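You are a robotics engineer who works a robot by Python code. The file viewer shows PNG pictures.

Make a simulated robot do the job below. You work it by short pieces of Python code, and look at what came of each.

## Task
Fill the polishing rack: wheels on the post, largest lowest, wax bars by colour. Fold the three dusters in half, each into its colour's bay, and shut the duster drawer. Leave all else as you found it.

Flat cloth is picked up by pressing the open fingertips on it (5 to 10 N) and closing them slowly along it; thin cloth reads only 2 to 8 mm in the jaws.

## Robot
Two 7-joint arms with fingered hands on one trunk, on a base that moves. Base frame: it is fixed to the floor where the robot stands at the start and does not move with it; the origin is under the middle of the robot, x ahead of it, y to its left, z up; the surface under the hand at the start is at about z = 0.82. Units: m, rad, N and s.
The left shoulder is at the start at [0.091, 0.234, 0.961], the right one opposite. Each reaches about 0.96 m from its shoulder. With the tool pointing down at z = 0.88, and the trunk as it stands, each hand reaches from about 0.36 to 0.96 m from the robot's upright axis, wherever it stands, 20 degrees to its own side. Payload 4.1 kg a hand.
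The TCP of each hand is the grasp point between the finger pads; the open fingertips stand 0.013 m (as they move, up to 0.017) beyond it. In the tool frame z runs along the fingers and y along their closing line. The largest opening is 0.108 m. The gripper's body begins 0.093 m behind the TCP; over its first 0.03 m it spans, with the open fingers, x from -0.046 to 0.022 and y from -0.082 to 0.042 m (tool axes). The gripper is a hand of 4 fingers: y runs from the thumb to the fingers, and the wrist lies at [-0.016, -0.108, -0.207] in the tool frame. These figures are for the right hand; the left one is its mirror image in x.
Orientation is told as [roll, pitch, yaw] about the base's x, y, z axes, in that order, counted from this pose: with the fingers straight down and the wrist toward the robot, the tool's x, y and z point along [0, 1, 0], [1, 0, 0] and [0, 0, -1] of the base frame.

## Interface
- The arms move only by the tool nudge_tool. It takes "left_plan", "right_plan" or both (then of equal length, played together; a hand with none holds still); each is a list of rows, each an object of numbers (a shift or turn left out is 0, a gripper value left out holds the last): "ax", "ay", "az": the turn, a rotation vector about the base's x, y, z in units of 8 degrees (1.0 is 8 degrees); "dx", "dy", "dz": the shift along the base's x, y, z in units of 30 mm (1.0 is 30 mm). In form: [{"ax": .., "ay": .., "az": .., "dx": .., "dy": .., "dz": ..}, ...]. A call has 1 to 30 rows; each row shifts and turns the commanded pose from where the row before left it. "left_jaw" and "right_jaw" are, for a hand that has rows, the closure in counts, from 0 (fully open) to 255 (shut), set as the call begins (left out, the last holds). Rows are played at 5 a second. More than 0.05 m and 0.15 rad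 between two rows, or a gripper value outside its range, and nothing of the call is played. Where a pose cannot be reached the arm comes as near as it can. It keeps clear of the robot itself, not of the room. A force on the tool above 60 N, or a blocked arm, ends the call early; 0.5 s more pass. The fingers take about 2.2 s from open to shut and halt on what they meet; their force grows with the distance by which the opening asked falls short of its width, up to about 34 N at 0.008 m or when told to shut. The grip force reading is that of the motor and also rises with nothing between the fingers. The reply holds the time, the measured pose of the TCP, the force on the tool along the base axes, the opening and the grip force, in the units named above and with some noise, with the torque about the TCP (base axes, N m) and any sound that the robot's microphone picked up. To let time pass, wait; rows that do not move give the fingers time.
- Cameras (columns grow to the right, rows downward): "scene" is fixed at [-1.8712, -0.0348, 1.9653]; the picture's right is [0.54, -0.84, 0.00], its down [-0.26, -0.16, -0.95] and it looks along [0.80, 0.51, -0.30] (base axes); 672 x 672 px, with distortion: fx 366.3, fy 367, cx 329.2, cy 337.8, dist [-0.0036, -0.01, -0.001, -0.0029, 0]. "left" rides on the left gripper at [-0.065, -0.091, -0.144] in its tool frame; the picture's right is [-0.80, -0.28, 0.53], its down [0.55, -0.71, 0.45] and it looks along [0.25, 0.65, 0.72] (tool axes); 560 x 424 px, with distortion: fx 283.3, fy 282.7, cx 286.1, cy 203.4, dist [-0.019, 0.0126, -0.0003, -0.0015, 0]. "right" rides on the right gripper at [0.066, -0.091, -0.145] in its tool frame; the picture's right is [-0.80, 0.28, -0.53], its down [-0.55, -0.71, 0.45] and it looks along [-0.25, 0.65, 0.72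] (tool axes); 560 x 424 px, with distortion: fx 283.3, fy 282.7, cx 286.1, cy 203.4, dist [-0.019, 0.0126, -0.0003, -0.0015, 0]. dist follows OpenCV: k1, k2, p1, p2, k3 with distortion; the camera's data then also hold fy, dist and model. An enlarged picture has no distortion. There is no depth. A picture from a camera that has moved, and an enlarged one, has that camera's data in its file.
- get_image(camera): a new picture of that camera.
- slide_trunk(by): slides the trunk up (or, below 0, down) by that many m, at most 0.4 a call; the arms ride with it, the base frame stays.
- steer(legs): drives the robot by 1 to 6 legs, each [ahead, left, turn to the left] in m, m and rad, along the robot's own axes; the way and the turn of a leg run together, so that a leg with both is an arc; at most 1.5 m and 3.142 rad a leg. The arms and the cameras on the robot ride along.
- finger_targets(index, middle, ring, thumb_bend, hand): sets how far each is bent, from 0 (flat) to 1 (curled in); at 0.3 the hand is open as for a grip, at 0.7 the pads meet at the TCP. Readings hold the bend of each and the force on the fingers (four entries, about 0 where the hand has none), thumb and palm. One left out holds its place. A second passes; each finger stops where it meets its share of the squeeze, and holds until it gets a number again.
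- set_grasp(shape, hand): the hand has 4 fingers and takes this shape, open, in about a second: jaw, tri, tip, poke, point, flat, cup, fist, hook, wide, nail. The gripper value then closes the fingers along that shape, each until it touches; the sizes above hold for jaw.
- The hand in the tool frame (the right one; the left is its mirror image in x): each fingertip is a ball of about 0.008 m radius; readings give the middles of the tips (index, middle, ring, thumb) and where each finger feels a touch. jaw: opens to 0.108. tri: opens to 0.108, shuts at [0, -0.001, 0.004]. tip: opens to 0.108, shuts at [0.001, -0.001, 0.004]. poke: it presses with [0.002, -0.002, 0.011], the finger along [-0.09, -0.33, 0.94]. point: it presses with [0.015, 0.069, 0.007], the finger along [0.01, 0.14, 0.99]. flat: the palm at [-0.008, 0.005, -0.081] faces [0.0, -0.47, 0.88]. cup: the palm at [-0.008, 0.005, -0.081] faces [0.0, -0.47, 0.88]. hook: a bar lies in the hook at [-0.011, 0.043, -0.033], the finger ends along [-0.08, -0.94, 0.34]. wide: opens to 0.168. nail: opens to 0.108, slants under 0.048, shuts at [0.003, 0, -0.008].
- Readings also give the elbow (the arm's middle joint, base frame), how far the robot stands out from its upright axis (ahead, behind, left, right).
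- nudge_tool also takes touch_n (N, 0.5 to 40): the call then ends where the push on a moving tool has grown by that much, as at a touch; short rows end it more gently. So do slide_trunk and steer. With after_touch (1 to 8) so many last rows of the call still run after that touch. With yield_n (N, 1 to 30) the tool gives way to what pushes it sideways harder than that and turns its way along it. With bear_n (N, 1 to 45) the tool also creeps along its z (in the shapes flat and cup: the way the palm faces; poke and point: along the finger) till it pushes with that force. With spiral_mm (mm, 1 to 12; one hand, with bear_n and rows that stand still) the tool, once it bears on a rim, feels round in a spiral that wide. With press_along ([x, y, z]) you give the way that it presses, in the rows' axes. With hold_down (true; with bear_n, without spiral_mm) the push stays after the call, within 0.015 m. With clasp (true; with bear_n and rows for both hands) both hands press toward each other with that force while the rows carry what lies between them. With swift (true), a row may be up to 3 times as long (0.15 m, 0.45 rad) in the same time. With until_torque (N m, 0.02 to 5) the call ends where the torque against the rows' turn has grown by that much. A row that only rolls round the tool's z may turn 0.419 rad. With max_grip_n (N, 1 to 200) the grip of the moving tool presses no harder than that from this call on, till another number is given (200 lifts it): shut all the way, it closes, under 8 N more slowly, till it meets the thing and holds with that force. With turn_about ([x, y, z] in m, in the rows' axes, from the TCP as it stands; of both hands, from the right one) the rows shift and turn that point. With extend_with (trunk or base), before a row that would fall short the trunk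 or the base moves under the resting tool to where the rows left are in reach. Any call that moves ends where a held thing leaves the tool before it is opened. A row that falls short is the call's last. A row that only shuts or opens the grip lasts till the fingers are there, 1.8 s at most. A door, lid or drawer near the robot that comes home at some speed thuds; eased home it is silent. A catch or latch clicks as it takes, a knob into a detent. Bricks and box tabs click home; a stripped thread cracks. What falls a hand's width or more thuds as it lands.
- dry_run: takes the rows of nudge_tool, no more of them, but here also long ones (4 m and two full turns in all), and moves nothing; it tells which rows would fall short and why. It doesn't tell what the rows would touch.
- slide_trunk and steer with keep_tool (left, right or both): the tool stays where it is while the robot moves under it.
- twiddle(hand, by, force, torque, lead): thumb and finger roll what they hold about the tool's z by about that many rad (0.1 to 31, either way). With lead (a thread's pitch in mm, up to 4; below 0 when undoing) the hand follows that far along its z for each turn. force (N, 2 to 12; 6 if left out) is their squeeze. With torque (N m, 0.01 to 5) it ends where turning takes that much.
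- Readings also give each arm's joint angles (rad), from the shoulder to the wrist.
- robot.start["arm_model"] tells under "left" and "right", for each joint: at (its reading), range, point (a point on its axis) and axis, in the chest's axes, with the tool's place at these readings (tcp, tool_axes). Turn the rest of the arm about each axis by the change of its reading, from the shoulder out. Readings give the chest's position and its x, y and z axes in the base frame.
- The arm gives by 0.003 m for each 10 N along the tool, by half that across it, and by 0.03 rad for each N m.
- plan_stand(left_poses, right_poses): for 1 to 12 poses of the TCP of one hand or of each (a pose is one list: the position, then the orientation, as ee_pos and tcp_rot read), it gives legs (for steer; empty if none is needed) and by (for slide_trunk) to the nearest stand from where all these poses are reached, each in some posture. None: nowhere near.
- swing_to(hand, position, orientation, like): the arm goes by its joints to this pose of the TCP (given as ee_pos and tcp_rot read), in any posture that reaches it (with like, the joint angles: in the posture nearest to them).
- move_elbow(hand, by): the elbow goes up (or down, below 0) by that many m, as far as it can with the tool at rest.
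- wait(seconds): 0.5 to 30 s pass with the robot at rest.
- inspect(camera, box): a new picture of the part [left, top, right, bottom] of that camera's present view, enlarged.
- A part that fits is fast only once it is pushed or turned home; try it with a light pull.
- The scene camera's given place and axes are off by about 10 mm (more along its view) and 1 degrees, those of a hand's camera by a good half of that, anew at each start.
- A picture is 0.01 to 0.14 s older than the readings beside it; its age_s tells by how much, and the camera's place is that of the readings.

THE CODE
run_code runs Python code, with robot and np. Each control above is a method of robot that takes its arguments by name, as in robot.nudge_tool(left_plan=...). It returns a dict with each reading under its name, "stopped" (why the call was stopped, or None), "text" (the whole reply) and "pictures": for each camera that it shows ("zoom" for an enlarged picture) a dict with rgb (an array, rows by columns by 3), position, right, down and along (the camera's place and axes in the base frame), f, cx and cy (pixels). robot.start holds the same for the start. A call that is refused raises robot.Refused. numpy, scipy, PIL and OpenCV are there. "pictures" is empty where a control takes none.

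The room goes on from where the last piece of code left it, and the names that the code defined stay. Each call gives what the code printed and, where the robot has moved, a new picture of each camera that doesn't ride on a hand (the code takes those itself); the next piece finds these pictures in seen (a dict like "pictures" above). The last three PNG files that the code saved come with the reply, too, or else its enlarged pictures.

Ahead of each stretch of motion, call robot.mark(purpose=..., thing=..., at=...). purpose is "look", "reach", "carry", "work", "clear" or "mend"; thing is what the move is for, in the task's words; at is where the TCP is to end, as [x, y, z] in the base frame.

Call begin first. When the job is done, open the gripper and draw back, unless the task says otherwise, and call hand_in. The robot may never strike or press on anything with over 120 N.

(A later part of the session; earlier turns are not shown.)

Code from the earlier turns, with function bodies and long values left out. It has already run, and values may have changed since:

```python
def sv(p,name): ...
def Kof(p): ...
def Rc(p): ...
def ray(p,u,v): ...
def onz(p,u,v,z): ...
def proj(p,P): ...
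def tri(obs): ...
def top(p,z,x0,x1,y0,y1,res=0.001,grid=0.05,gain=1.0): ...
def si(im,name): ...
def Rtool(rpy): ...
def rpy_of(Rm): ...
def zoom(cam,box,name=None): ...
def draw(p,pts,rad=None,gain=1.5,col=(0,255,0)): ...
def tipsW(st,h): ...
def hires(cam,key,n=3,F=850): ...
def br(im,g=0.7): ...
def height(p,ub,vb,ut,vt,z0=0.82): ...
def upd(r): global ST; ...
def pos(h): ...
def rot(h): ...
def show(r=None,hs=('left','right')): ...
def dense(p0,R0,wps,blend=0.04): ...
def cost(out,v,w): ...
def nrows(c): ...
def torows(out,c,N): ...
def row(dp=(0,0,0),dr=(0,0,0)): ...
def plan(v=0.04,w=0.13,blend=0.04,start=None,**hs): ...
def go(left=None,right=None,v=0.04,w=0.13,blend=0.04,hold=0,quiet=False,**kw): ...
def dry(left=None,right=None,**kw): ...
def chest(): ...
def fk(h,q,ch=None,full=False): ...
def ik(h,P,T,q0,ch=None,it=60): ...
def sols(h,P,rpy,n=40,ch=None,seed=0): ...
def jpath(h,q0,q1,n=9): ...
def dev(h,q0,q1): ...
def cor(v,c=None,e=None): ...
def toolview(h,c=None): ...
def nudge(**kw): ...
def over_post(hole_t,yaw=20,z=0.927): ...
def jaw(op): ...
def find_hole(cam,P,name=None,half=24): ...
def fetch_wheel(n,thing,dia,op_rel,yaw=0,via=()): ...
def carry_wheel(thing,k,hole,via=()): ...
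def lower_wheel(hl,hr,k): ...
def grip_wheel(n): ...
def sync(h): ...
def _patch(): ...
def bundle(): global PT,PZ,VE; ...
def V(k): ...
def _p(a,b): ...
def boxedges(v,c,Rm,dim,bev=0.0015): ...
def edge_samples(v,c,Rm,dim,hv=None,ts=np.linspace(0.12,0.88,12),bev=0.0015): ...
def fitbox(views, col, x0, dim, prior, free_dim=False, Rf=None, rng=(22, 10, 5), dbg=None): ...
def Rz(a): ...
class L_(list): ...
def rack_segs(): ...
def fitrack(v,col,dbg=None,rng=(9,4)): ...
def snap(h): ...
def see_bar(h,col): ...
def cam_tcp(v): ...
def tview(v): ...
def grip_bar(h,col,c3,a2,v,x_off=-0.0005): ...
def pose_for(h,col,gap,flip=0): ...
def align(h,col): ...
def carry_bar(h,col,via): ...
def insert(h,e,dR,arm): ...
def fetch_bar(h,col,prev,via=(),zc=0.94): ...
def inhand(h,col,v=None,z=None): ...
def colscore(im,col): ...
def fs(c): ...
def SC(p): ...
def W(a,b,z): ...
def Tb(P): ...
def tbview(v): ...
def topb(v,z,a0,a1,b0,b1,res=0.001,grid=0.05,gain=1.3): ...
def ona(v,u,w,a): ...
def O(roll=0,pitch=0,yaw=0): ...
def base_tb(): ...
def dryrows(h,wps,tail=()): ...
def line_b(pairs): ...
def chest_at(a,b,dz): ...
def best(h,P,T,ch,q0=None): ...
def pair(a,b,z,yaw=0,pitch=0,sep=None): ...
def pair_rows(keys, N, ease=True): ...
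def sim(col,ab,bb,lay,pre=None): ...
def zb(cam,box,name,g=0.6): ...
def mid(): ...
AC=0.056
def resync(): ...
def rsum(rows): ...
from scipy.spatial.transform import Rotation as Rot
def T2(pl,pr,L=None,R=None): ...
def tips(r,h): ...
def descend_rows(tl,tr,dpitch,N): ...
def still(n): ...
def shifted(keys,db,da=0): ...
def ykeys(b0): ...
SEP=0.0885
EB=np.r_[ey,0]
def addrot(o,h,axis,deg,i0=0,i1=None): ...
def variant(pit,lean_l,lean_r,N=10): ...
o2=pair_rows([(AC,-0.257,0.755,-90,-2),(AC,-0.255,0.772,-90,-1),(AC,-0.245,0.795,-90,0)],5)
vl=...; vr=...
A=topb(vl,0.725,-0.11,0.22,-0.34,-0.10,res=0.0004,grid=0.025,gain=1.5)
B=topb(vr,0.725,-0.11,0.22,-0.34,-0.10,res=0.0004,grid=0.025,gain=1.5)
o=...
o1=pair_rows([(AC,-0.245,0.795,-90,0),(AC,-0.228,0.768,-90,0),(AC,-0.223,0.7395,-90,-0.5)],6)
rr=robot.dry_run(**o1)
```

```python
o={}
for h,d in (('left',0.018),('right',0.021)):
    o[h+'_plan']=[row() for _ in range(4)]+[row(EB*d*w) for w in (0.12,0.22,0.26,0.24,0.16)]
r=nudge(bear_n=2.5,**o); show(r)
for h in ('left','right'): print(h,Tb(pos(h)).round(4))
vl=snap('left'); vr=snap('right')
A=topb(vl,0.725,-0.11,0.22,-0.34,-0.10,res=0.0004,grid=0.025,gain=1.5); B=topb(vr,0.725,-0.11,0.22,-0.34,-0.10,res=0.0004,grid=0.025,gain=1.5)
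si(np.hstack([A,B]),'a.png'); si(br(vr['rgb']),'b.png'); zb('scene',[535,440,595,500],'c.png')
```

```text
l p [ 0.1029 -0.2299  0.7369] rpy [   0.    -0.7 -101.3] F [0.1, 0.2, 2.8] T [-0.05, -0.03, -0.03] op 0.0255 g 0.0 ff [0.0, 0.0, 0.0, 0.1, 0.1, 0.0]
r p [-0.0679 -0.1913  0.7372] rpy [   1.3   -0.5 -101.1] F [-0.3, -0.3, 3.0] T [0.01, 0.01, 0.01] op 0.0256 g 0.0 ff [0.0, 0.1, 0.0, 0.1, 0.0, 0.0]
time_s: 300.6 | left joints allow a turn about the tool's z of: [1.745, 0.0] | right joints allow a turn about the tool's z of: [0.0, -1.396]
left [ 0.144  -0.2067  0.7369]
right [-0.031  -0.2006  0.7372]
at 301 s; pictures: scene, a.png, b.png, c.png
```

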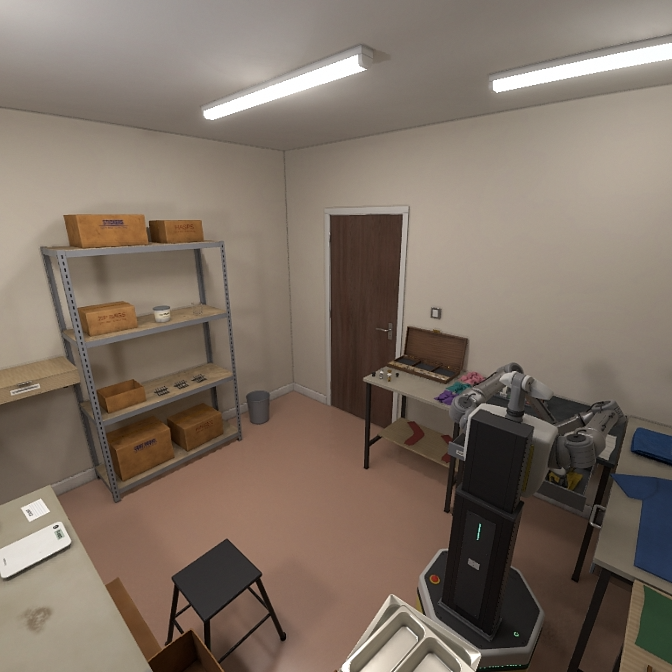

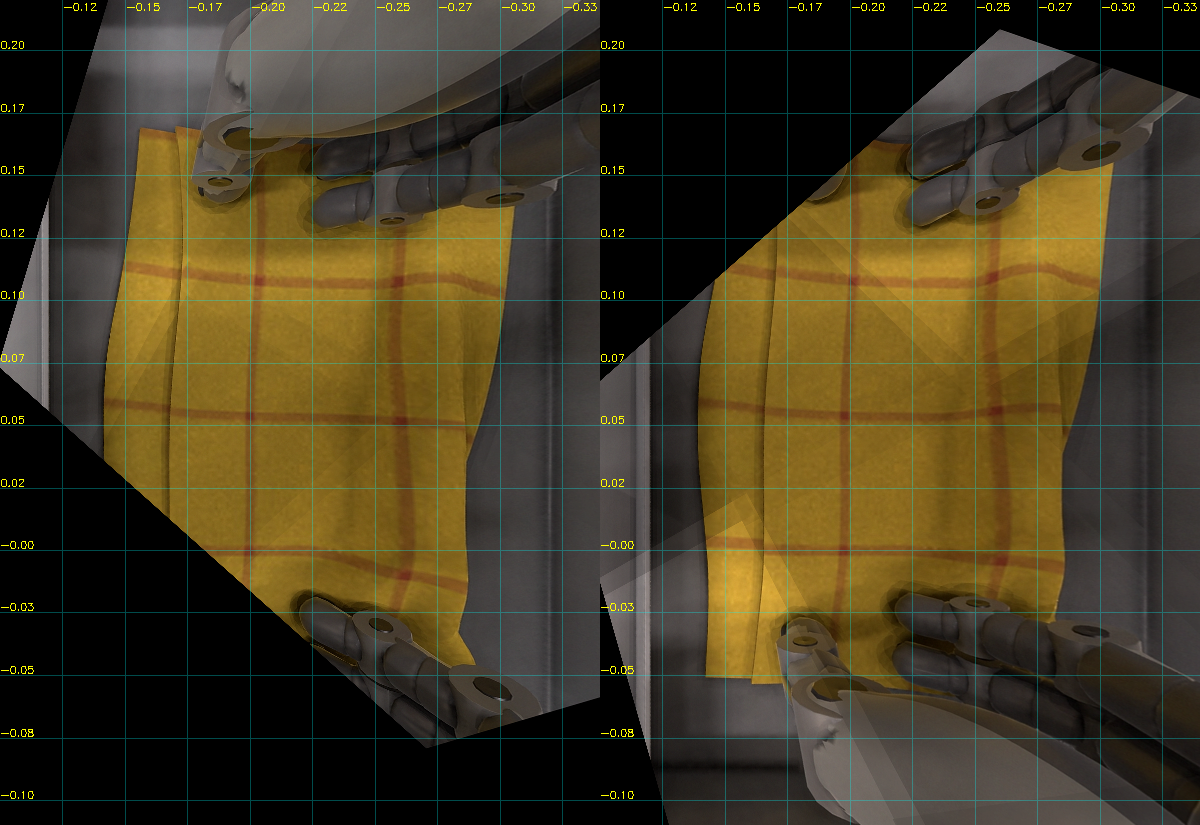

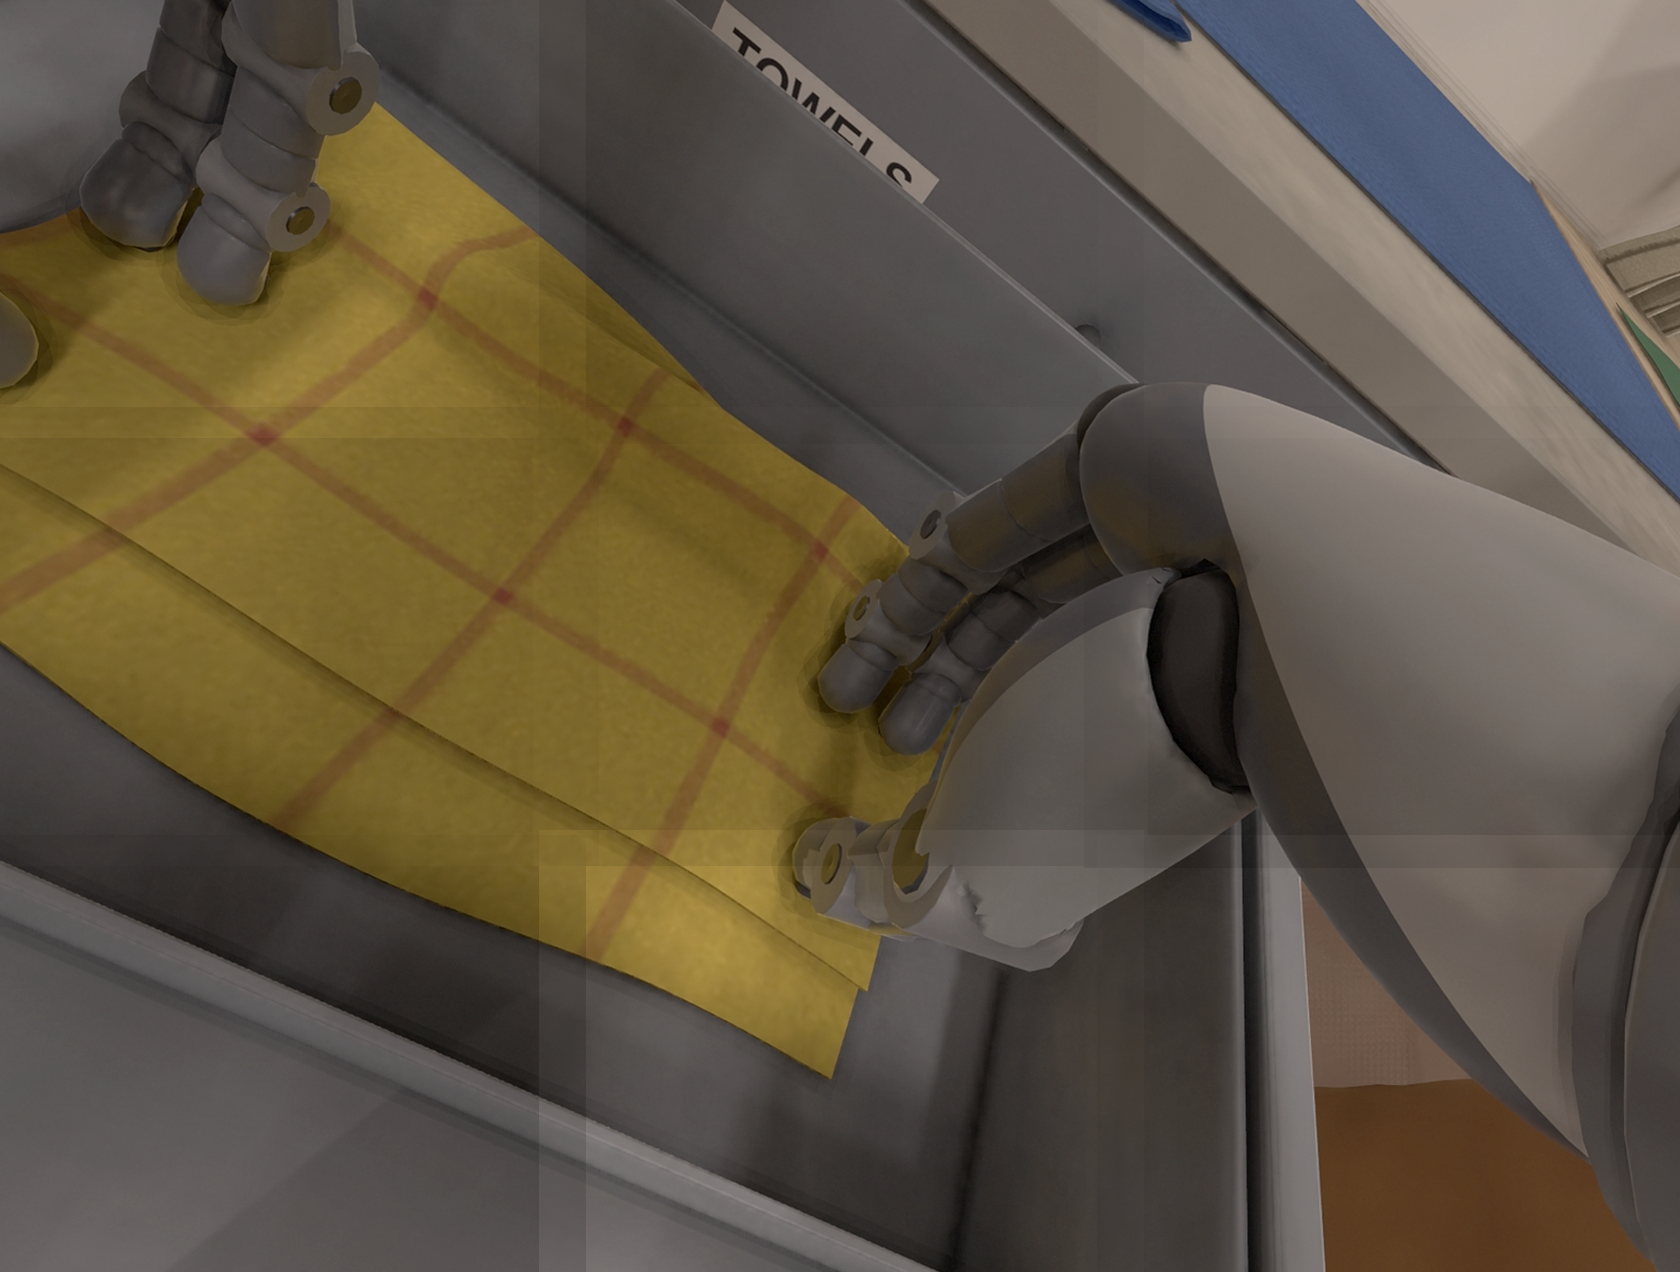

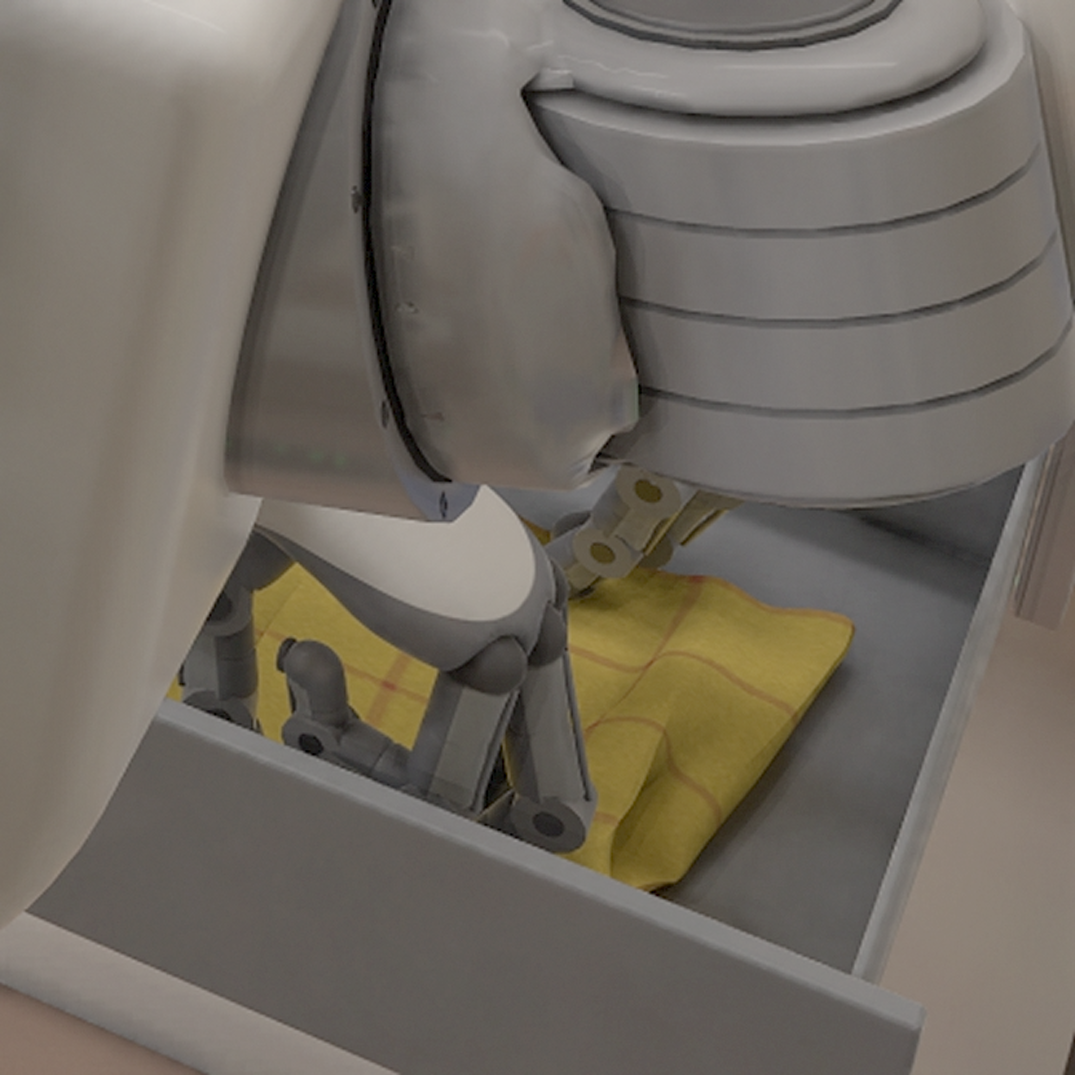

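```python
resync()
print(mid())
for h in ('left','right'): print(h,Tb(pos(h)).round(4), np.degrees(Rot.from_matrix(rot(h)@O(0,0,-90).T).as_rotvec()).round(2))
def fix_rows(o,tgt,i0,i1):
    # spread the residual between the rows' end pose and the wanted end pose over rows i0..i1
    for h,(P,Rm) in zip(('left','right'),tgt):
        rows=o[h+'_plan']
        for it in range(3):
            p_=pos(h).copy(); R_=rot(h).copy()
            for q in rows:
                p_=p_+np.array([q.get(k_,0) for k_ in ('dx','dy','dz')])*0.03
                R_=Rot.from_rotvec(np.radians(8)*np.array([q.get(k_,0) for k_ in ('ax','ay','az')])).as_matrix()@R_
            dp=P-p_; dr=Rot.from_matrix(Rm@R_.T).as_rotvec(); n=i1-i0
            for q in rows[i0:i1]:
                for k_,x in zip(('dx','dy','dz'),dp): q[k_]=float(q.get(k_,0)+x/n/0.03)
                for k_,x in zip(('ax','ay','az'),dr): q[k_]=float(q.get(k_,0)+x/n/np.radians(8))
    return o
SEP=0.0885
keys=[(AC,-0.204,0.737,-90,0),(AC,-0.202,0.79,-90,0),(AC+0.012,-0.20,0.858,-88,0),(0.15,-0.21,0.885,-66,0),(0.27,-0.245,0.888,-30,0),(0.35,-0.263,0.878,-7,0),(0.379,-0.267,0.858,0,-0.6)]
o1=pair_rows(keys,21)
o1=fix_rows(o1,pair(0.379,-0.267,0.858,0,-0.6,sep=0.092),5,18)
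print(max(np.linalg.norm([r_.get(k_,0) for k_ in ('dx','dy','dz')]) for h in o1 for r_ in o1[h])*0.03, max(np.linalg.norm([r_.get(k_,0) for k_ in ('ax','ay','az')]) for h in o1 for r_ in o1[h])*8)
rr=robot.dry_run(**o1); print(rr['text'][:900])
```

```text
(array([ 0.0561, -0.2036,  0.7368]), np.float64(0.08744076566453429))
left [ 0.1435 -0.2068  0.7366] [-0.71  0.09 -0.55]
right [-0.0313 -0.2004  0.7369] [-0.76 -1.2  -0.43]
0.0330328573272938 7.1993708481089325
left hand would fall short: row 14, 15, 16, 17, 18, 19, 20, 21 (row 14: the arm would meet the robot's body; short by 0.011 m and 0.087 rad; another posture of the arm reaches the last pose; with extend_with the robot looks for a place from which the rows are in reach)
left fingertips at the last pose, as now bent (base frame): [[0.359, -0.254, 0.854], [0.363, -0.237, 0.853], [0.338, -0.214, 0.917], [0.319, -0.237, 0.854]]
right fingertips at the last pose, as now bent (base frame): [[0.328, -0.419, 0.853], [0.324, -0.437, 0.853], [0.293, -0.449, 0.918], [0.285, -0.422, 0.854]]
at 301 s; pictures: scene
```

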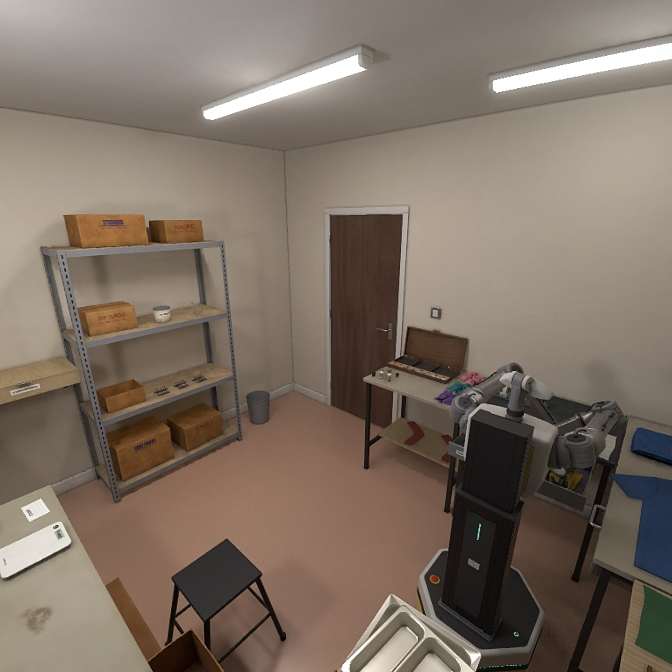

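```python
print(r['left_elbow'],r['right_elbow'],r['left_joint angles'],r['right_joint angles'])
head=[(AC,-0.204,0.737,-90,0),(AC,-0.202,0.79,-90,0)]
end=(0.379,-0.267,0.858,0,-0.6)
cands={
'fwd first':[(AC+0.012,-0.20,0.858,-88,0),(0.18,-0.21,0.885,-78,0),(0.31,-0.24,0.888,-50,0),(0.37,-0.262,0.878,-18,0)],
'via left':[(AC+0.012,-0.19,0.858,-88,0),(0.15,-0.16,0.885,-66,0),(0.27,-0.17,0.888,-30,0),(0.36,-0.225,0.878,-5,0)],
'via left2':[(AC+0.012,-0.19,0.858,-88,0),(0.15,-0.13,0.885,-66,0),(0.27,-0.11,0.888,-30,0),(0.37,-0.18,0.878,-3,0)],
'fwd+left':[(AC+0.012,-0.19,0.858,-88,0),(0.19,-0.17,0.885,-75,0),(0.32,-0.18,0.888,-42,0),(0.375,-0.23,0.878,-12,0)],
}
res_={}
for nm,ks in cands.items():
    o_=fix_rows(pair_rows(head+ks+[end],24),pair(0.379,-0.267,0.858,0,-0.6,sep=0.092),5,20)
    rr=robot.dry_run(**o_); res_[nm]=o_
    print(nm,'|',rr['text'].split('left fingertips')[0][:260])
```

```text
[0.0735, 0.0846, 1.2057] [0.0087, -0.3411, 1.1388] [1.888, 0.232, -2.098, 1.609, 2.564, -0.101, -0.695] [1.607, 0.513, -1.957, 2.072, -1.639, 1.567, 0.307]
fwd first | every row is in reach

via left | left hand would fall short: row 17, 18, 19, 20 (row 17: joint 3, 5 at its end (1 is at the shoulder); short by 0.012 m and 0.105 rad; another posture of the arm reaches the last pose; with extend_with the robot looks for a place from which the rows are in reac
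via left2 | left hand would fall short: row 16, 17, 18, 20 (row 16: joint 3, 5 at its end (1 is at the shoulder); short by 0.013 m and 0.14 rad; another posture of the arm reaches the last pose; with extend_with the robot looks for a place from which the rows are in reach
fwd+left | every row is in reach
at 301 s; pictures: scene
```

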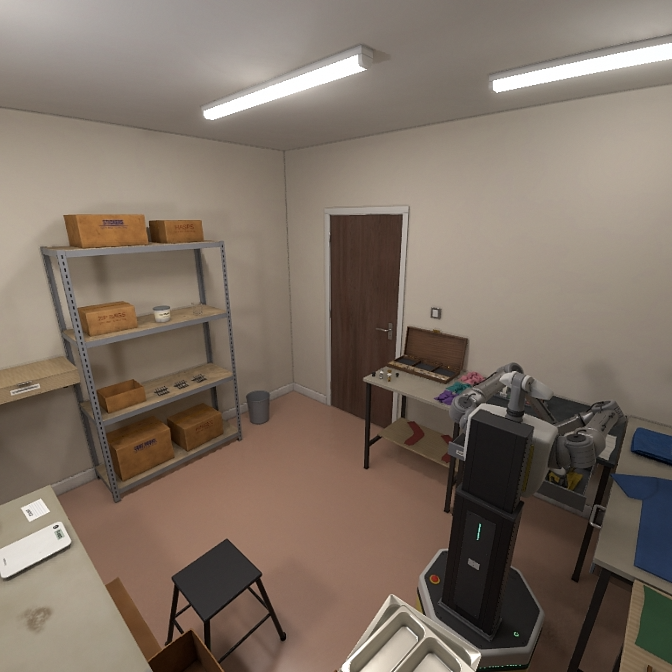

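```python
ks=[(AC+0.012,-0.20,0.858,-89,0),(0.19,-0.212,0.885,-81,0),(0.32,-0.242,0.888,-54,0),(0.372,-0.262,0.878,-20,0)]
oA=fix_rows(pair_rows(head+ks+[end],22),pair(0.379,-0.267,0.858,0,-0.6,sep=0.092),5,19)
print(max(np.linalg.norm([r_.get(k_,0) for k_ in ('dx','dy','dz')]) for h in oA for r_ in oA[h])*0.03, max(np.linalg.norm([r_.get(k_,0) for k_ in ('ax','ay','az')]) for h in oA for r_ in oA[h])*8)
print(robot.dry_run(**oA)['text'].split('left fingertips')[0][:300])
def cat(*os): return {k_:sum((o_[k_] for o_ in os),[]) for k_ in ('left_plan','right_plan')}
oa=fix_rows(pair_rows(head+ks+[end],11,ease=False),pair(0.379,-0.267,0.858,0,-0.6,sep=0.089),3,10)
ob=cat(pair_rows([end,(0.379,-0.267,0.833,0,-0.6)],1,ease=False),pair_rows([(0.379,-0.267,0.833,0,-0.6),(0.379,-0.267,0.962,0,-0.6)],2,ease=False))
def wkeys(db=0):
    return [(0.379,-0.267,0.962,0,-0.6),(0.33,-0.19,0.968,-28,0),(0.22,-0.08,0.966,-62,0),(0.10,0.02-db,0.956,-85,0),(AC,0.062-db,0.915,-90,0),(AC,0.058-db,0.87,-90,0),(AC,0.012-db,0.837,-90,0),(AC,-0.03-db,0.785,-90,1),(AC,-0.06-db,0.742,-90,2)]
for db in (0,0.05,0.1):
    oc=pair_rows(wkeys(db),16,ease=False)
    print(db,robot.dry_run(**cat(oa,ob,oc))['text'].split('left fingertips')[0][:400])
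```

```text
0.032971018174287395 10.721791891351254
every row is in reach

0 left hand would fall short: row 28 (row 28: the arm would meet the other arm; short by 0.041 m and 0.0 rad; another posture of the arm reaches the last pose; with extend_with the robot looks for a place from which the rows are in reach)

0.05 every row is in reach

0.1 left hand would fall short: row 24 (row 24: the arm would meet the other arm; short by 0.028 m and 0.052 rad; another posture of the arm reaches the last pose; with extend_with the robot looks for a place from which the rows are in reach)
at 301 s; pictures: scene
```

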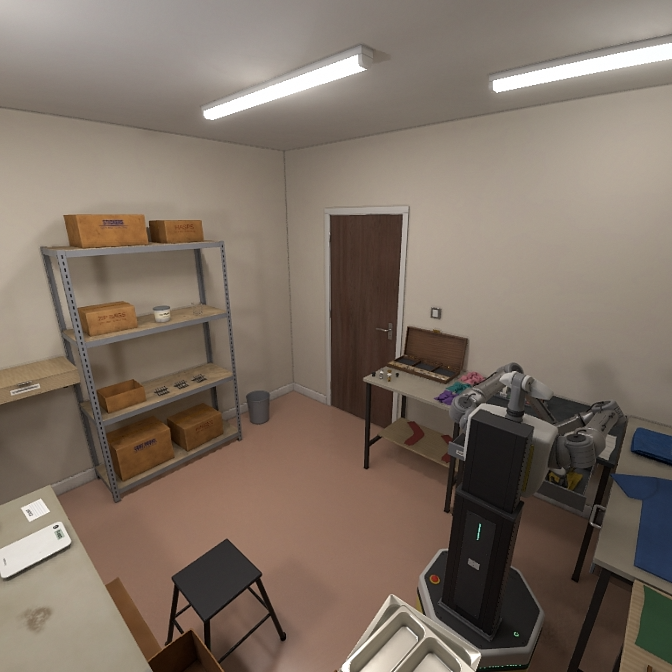

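```python
from scipy.interpolate import PchipInterpolator as _PI
def pair_rows2(keys,v=0.035,w=7.0,seps=None,ramp=2,vs=None):
    K=np.array(keys,float); n=len(K)
    seps=np.array(seps if seps is not None else [SEP]*n,float)
    vs=np.array(vs if vs is not None else [v]*(n-1),float)
    dl=np.linalg.norm(np.diff(K[:,:3],axis=0),axis=1)+0.5*np.radians(np.abs(np.diff(K[:,3])))*0.09
    da=np.hypot(np.diff(K[:,3]),np.diff(K[:,4]))
    s=np.r_[0,np.cumsum(np.maximum(dl/vs,da/w))]
    f=_PI(s,np.c_[K,seps],axis=0)
    N=int(np.ceil(s[-1]+ramp))
    vel=np.ones(N)
    for i in range(ramp): vel[i]=min(vel[i],(i+1)/(ramp+1)); vel[-1-i]=min(vel[-1-i],(i+1)/(ramp+1))
    ss=np.r_[0,np.cumsum(vel)]/vel.sum()*s[-1]
    Q=[pair(*q[:5],sep=q[5]) for q in f(ss)]
    return {h+'_plan':[row(Q[i+1][j][0]-Q[i][j][0],Rot.from_matrix(Q[i+1][j][1]@Q[i][j][1].T).as_rotvec()) for i in range(N)] for j,h in enumerate(('left','right'))}
def mx(o): return len(o['left_plan']), round(max(np.linalg.norm([q.get(k_,0) for k_ in ('dx','dy','dz')]) for h in o for q in o[h])*0.03,4), round(max(np.linalg.norm([q.get(k_,0) for k_ in ('ax','ay','az')]) for h in o for q in o[h])*8,2)
oA=pair_rows2(head+ks+[end],v=0.036,w=7.0,vs=[0.025,0.035,0.036,0.036,0.036,0.03])
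oA=fix_rows(oA,pair(0.379,-0.267,0.858,0,-0.6,sep=0.092),4,len(oA['left_plan'])-3)
print(mx(oA)); print(robot.dry_run(**oA)['text'].split('left fingertips')[0][:300])
```

```text
(22, np.float64(0.042), np.float64(7.17))
every row is in reach
at 301 s; pictures: scene
```

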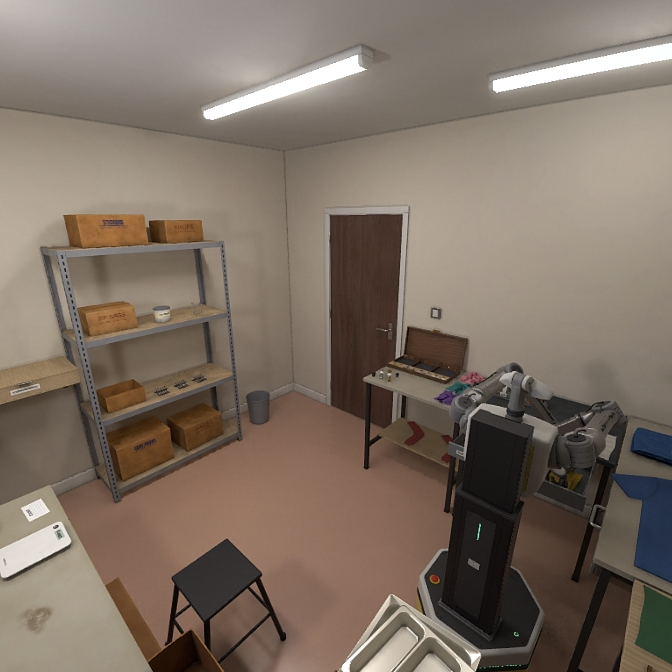

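```python
resync()
for h in ('left','right'): print(h,Tb(pos(h)).round(4))
robot.mark(purpose="clear",thing="yellow duster",at=[float(x) for x in W(AC+0.012+SEP,-0.20,0.858)])
oL=pair_rows2(head+[ks[0]],vs=[0.025,0.035],ramp=1)
print(mx(oL))
rr=robot.dry_run(**oL)
if 'every row' in rr['text']:
    r=nudge(**oL); show(r)
    for h in ('left','right'): print(h,Tb(pos(h)).round(4))
    vl=snap('left'); vr=snap('right')
    A=topb(vl,0.725,-0.11,0.22,-0.34,-0.10,res=0.0004,grid=0.025,gain=1.5); B=topb(vr,0.725,-0.11,0.22,-0.34,-0.10,res=0.0004,grid=0.025,gain=1.5)
    si(np.hstack([A,B]),'a.png'); zb('scene',[535,440,595,500],'c.png')
else: print(rr['text'])
```

```text
left [ 0.1432 -0.2068  0.7364]
right [-0.0314 -0.2002  0.7368]
(6, np.float64(0.0295), np.float64(0.51))
l p [ 0.1171 -0.227   0.858 ] rpy [   0.    -0.6 -100.3] F [-0.3, -0.4, -0.3] T [0.0, 0.01, 0.0] op 0.0249 g 0.0 ff [0.0, 0.0, 0.1, 0.0, 0.1, 0.1]
r p [-0.0549 -0.1909  0.8577] rpy [  1.2  -0.4 -99.8] F [-0.5, 0.4, -1.0] T [-0.01, -0.01, 0.02] op 0.0257 g 0.0 ff [0.0, 0.0, 0.1, 0.1, 0.0, 0.0]
time_s: 303.1 | left joints allow a turn about the tool's z of: [1.92, 0.0] | right joints allow a turn about the tool's z of: [0.0, -1.047]
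left [ 0.1574 -0.2012  0.858 ]
right [-0.0183 -0.1978  0.8577]
at 303 s; pictures: scene, a.png, c.png
```

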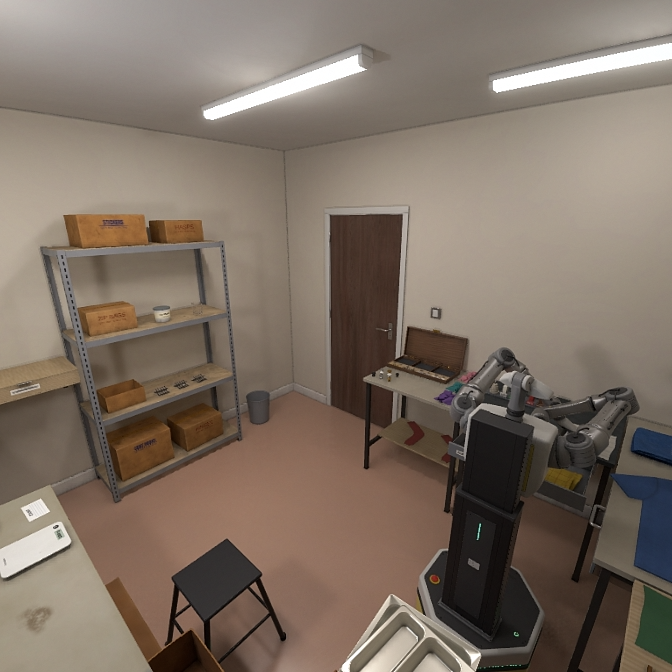

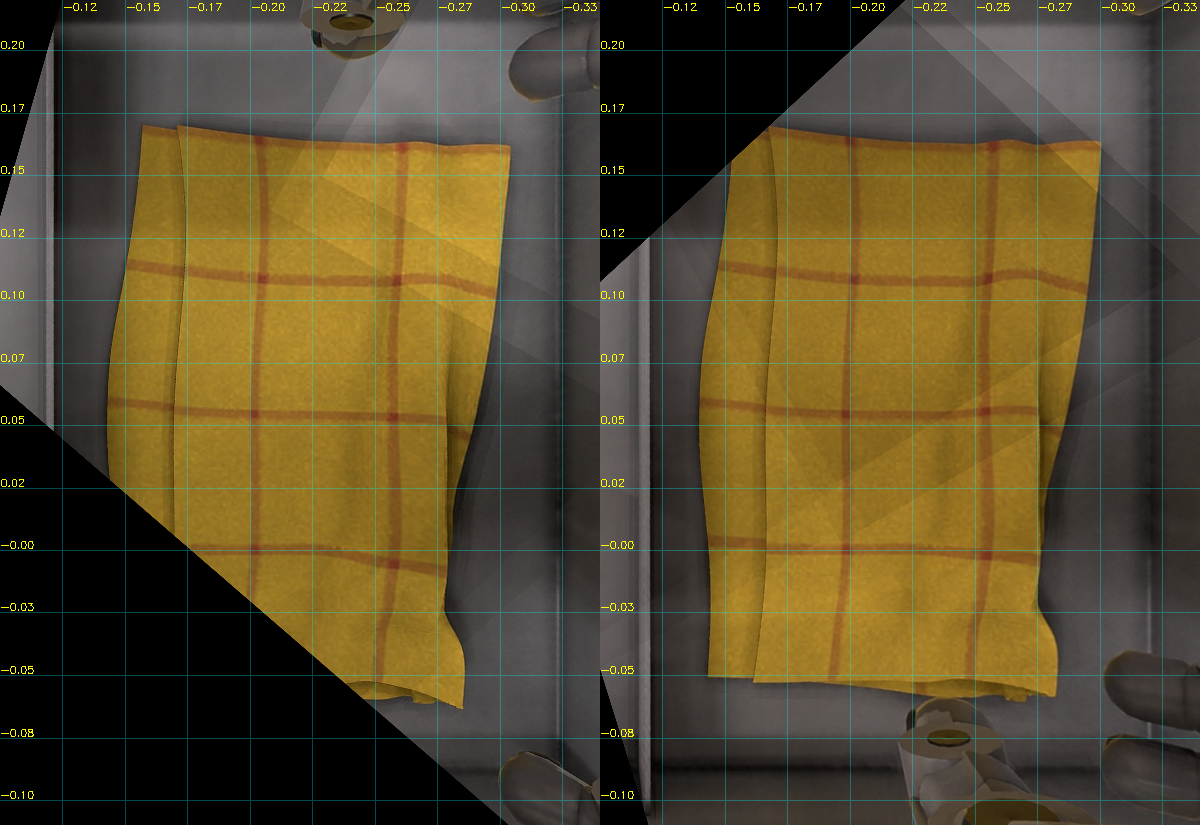

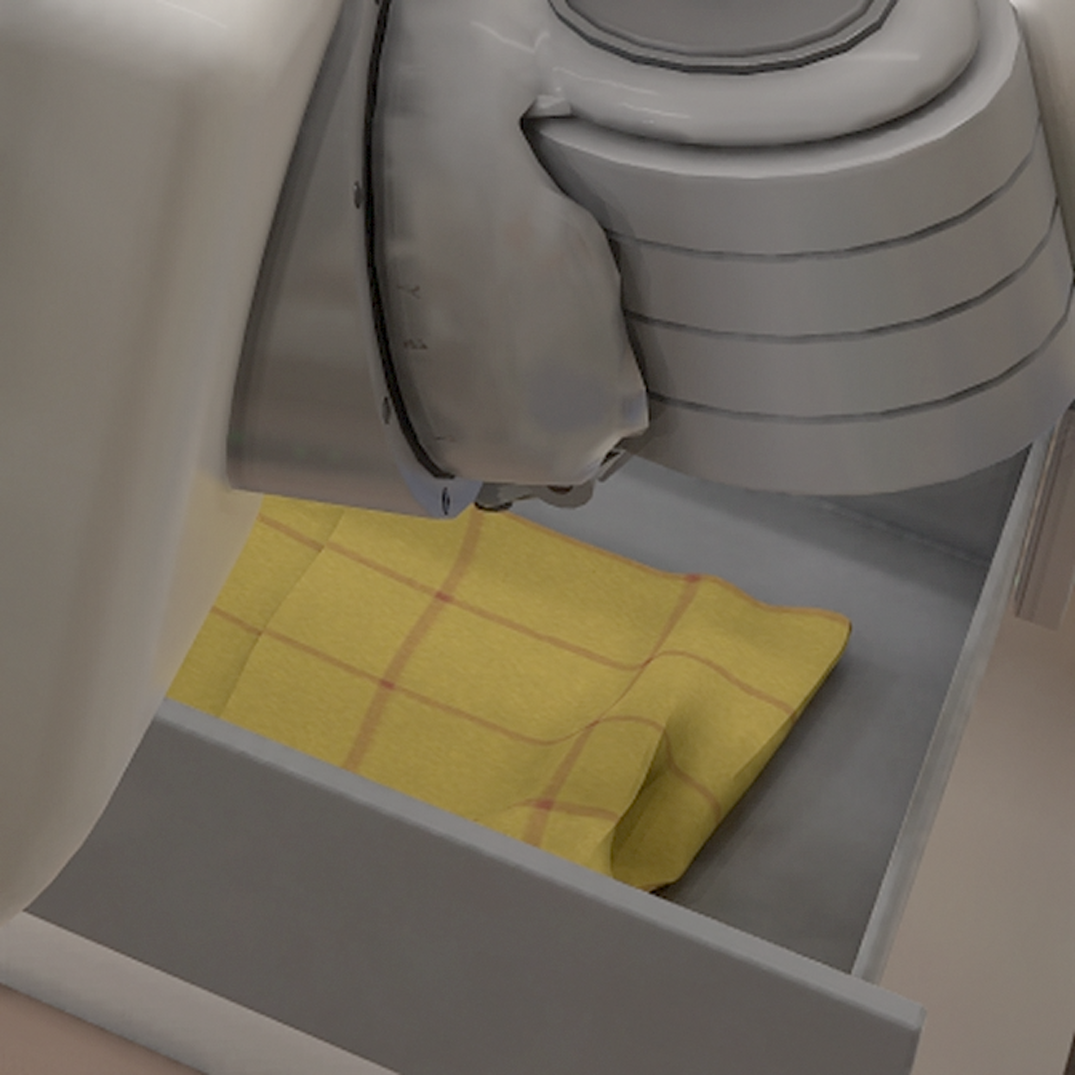

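```python
oA=pair_rows2(ks+[end],v=0.036,w=7.0,vs=[0.036,0.036,0.036,0.03])
oA=fix_rows(oA,pair(0.379,-0.267,0.858,0,-0.6,sep=0.092),1,len(oA['left_plan'])-3)
print(mx(oA)); rr=robot.dry_run(**oA); print(rr['text'].split('left fingertips')[0][:300])
if 'every row' in rr['text']:
    robot.mark(purpose="reach",thing="white duster",at=[float(x) for x in W(0.379,-0.267+0.092,0.833)])
    r=nudge(left_jaw=jaw(0.08),right_jaw=jaw(0.08),**oA); show(r)
    for h in ('left','right'): print(h,Tb(pos(h)).round(4), r[h+'_joint angles'], r[h+'_elbow']); print(np.array([Tb(pos(h)+rot(h)@x) for x in tips(r,h)]).round(4))
    vl=snap('left'); vr=snap('right')
    A=topb(vl,0.8235,0.22,0.54,-0.42,-0.12,res=0.0004,grid=0.025,gain=1.2); B=topb(vr,0.8235,0.22,0.54,-0.42,-0.12,res=0.0004,grid=0.025,gain=1.2)
    si(np.hstack([A,B]),'a.png')
```

```text
(18, np.float64(0.0406), np.float64(7.14))
every row is in reach

l p [ 0.3385 -0.2431  0.858 ] rpy [ -0.1  -0.1 -10.5] F [-0.3, 1.5, 0.5] T [0.01, -0.04, -0.02] op 0.0823 g 0.0 ff [0.0, 0.0, 0.1, 0.0, 0.0, 0.0]
r p [ 0.305  -0.4232  0.8577] rpy [ -0.7  -0.4 -11.1] F [-1.0, -1.2, 0.5] T [-0.02, 0.01, -0.04] op 0.0784 g 0.1 ff [0.0, 0.0, 0.0, 0.0, 0.1, 0.0]
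time_s: 307.8 | left joints allow a turn about the tool's z of: [1.396, -0.524] | right joints allow a turn about the tool's z of: [1.92, -0.175]
left [ 0.3779 -0.1757  0.858 ] [2.049, 0.042, -2.403, 1.171, 1.761, -0.548, 1.607] [0.0272, 0.0215, 1.2393]
[[ 0.4268 -0.184   0.8526]
 [ 0.4259 -0.1666  0.8542]
 [ 0.3693 -0.1486  0.9182]
 [ 0.331  -0.1698  0.8551]]
right [ 0.3786 -0.3589  0.8577] [1.539, 1.065, -1.716, 1.227, -1.648, 0.707, -2.522] [-0.1091, -0.5083, 1.1751]
[[ 0.426  -0.3499  0.8538]
 [ 0.4271 -0.3681  0.8535]
 [ 0.3701 -0.385   0.9177]
 [ 0.3312 -0.3634  0.8546]]
at 308 s; pictures: scene, a.png
```

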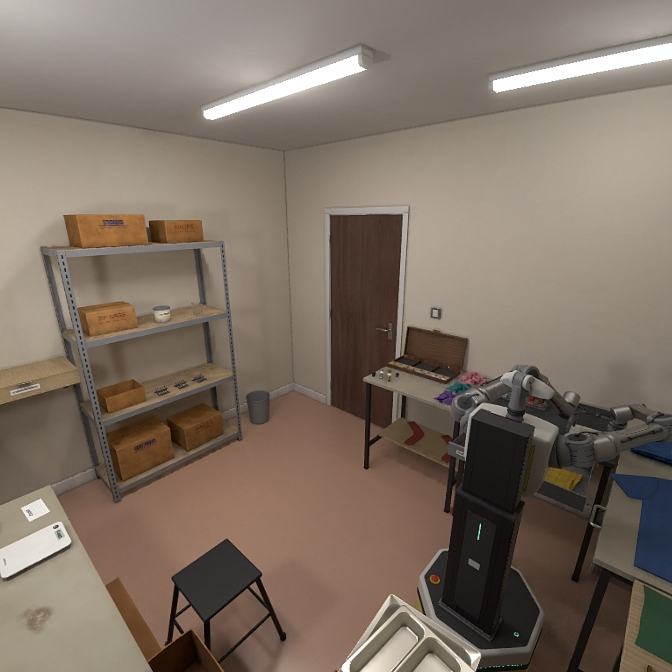

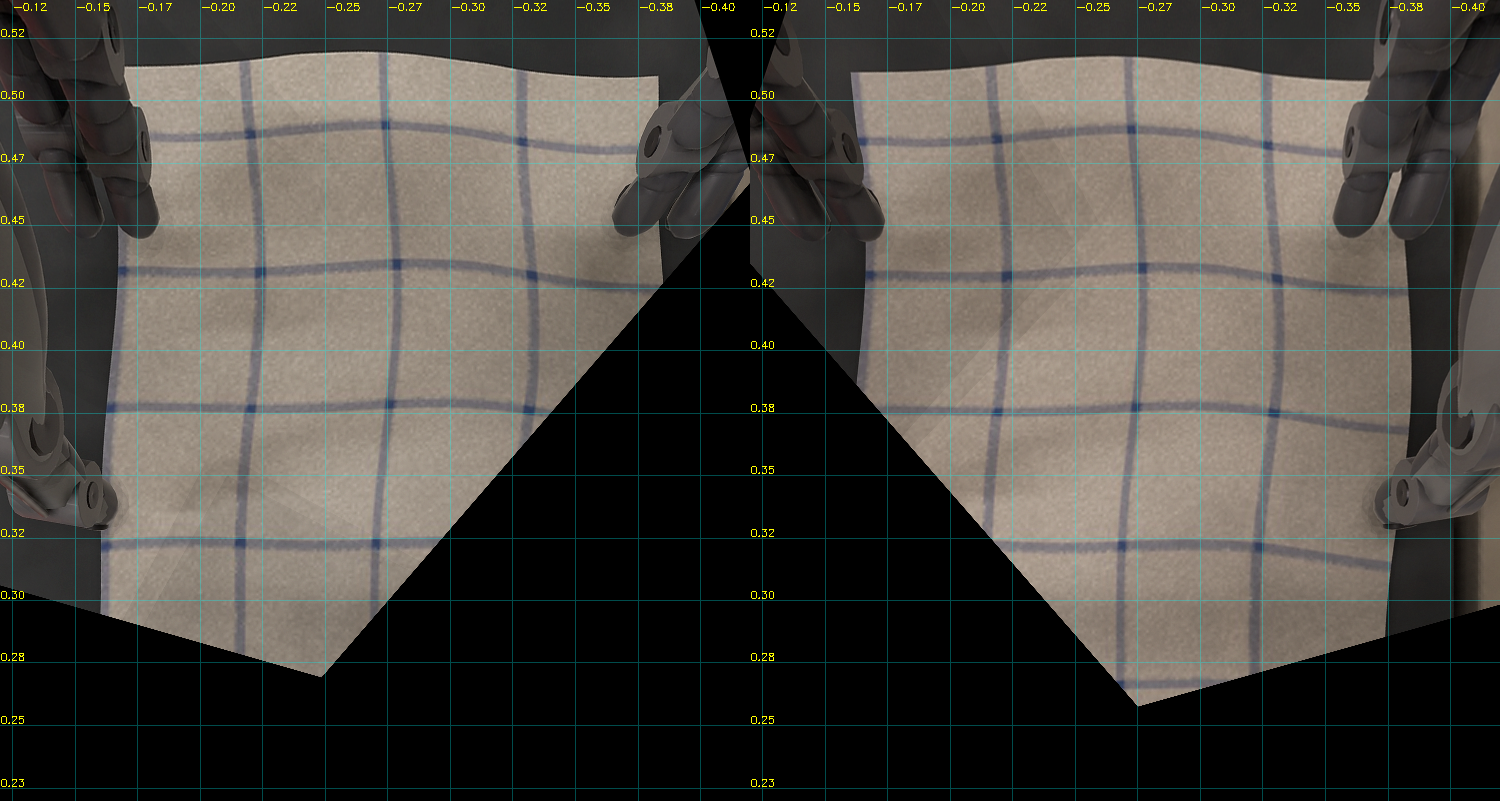

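```python
o=descend_rows((0.382,-0.181,0.8375),(0.379,-0.363,0.8375),0,4)
addrot(o,'left',EB,-1.1); addrot(o,'right',EB,-0.4)
rr=robot.dry_run(**o); assert 'every row' in rr['text'], rr['text']
r=nudge(**o); show(r)
r=nudge(bear_n=7.5,**still(4)); show(r)
ok=all(4<r[h+'_ft_force'][2]<11 and np.linalg.norm(r[h+'_wrist_torque'][:2])<0.22 for h in ('left','right'))
print('even press',ok)
if ok:
    r=nudge(bear_n=7.5,max_grip_n=7,left_jaw=jaw(0.045),right_jaw=jaw(0.045),**still(8)); show(r)
for h in ('left','right'): print(h,Tb(pos(h)).round(4))
vl=snap('left'); vr=snap('right')
A=topb(vl,0.8235,0.22,0.54,-0.42,-0.12,res=0.0004,grid=0.025,gain=1.2); B=topb(vr,0.8235,0.22,0.54,-0.42,-0.12,res=0.0004,grid=0.025,gain=1.2)
si(np.hstack([A,B]),'a.png'); si(br(vr['rgb']),'b.png')
```

```text
l p [ 0.3417 -0.2479  0.8364] rpy [ -0.1  -0.9 -10.6] F [0.8, 0.5, 0.0] T [-0.03, 0.01, 0.03] op 0.0823 g 0.1 ff [0.0, 0.1, 0.1, 0.0, 0.0, 0.1]
r p [ 0.3043 -0.4293  0.8358] rpy [ -1.   -0.7 -11. ] F [-0.2, 0.1, 0.5] T [0.01, -0.05, -0.03] op 0.0784 g 0.1 ff [0.1, 0.0, 0.1, 0.0, 0.0, 0.1]
time_s: 309.2 | left joints allow a turn about the tool's z of: [0.524, -0.524] | right joints allow a turn about the tool's z of: [1.92, -0.175]
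l p [ 0.3416 -0.2491  0.8331] rpy [ -0.1  -0.9 -10.6] F [0.3, -0.4, 8.5] T [0.08, 0.2, 0.05] op 0.0821 g 0.1 ff [0.0, 0.0, 0.0, 0.1, 0.1, 0.1]
r p [ 0.3048 -0.4285  0.8328] rpy [ -1.   -0.9 -11.1] F [-0.6, 1.1, 6.3] T [-0.03, 0.03, 0.0] op 0.0784 g 0.0 ff [0.0, 0.1, 0.0, 0.0, 0.0, 0.0]
time_s: 310.3 | left joints allow a turn about the tool's z of: [0.524, -0.524] | right joints allow a turn about the tool's z of: [1.92, -0.175]
even press True
l p [ 0.3393 -0.2473  0.833 ] rpy [ -0.2  -0.4 -10.6] F [-4.5, 2.5, 7.0] T [0.07, 0.33, -0.06] op 0.0467 g 4.8 ff [0.0, 0.1, 0.0, 0.0, 0.1, 0.0]
r p [ 0.3029 -0.4289  0.8329] rpy [ -1.   -0.4 -11.1] F [-3.1, -0.1, 8.3] T [-0.01, 0.26, -0.01] op 0.046 g 3.4 ff [0.1, 0.0, 0.0, 0.1, 0.1, 0.0]
time_s: 312.4 | left joints allow a turn about the tool's z of: [0.524, -0.524] | right joints allow a turn about the tool's z of: [1.92, -0.175]
left [ 0.3795 -0.1797  0.833 ]
right [ 0.3776 -0.3649  0.8329]
at 313 s; pictures: scene, a.png, b.png
```

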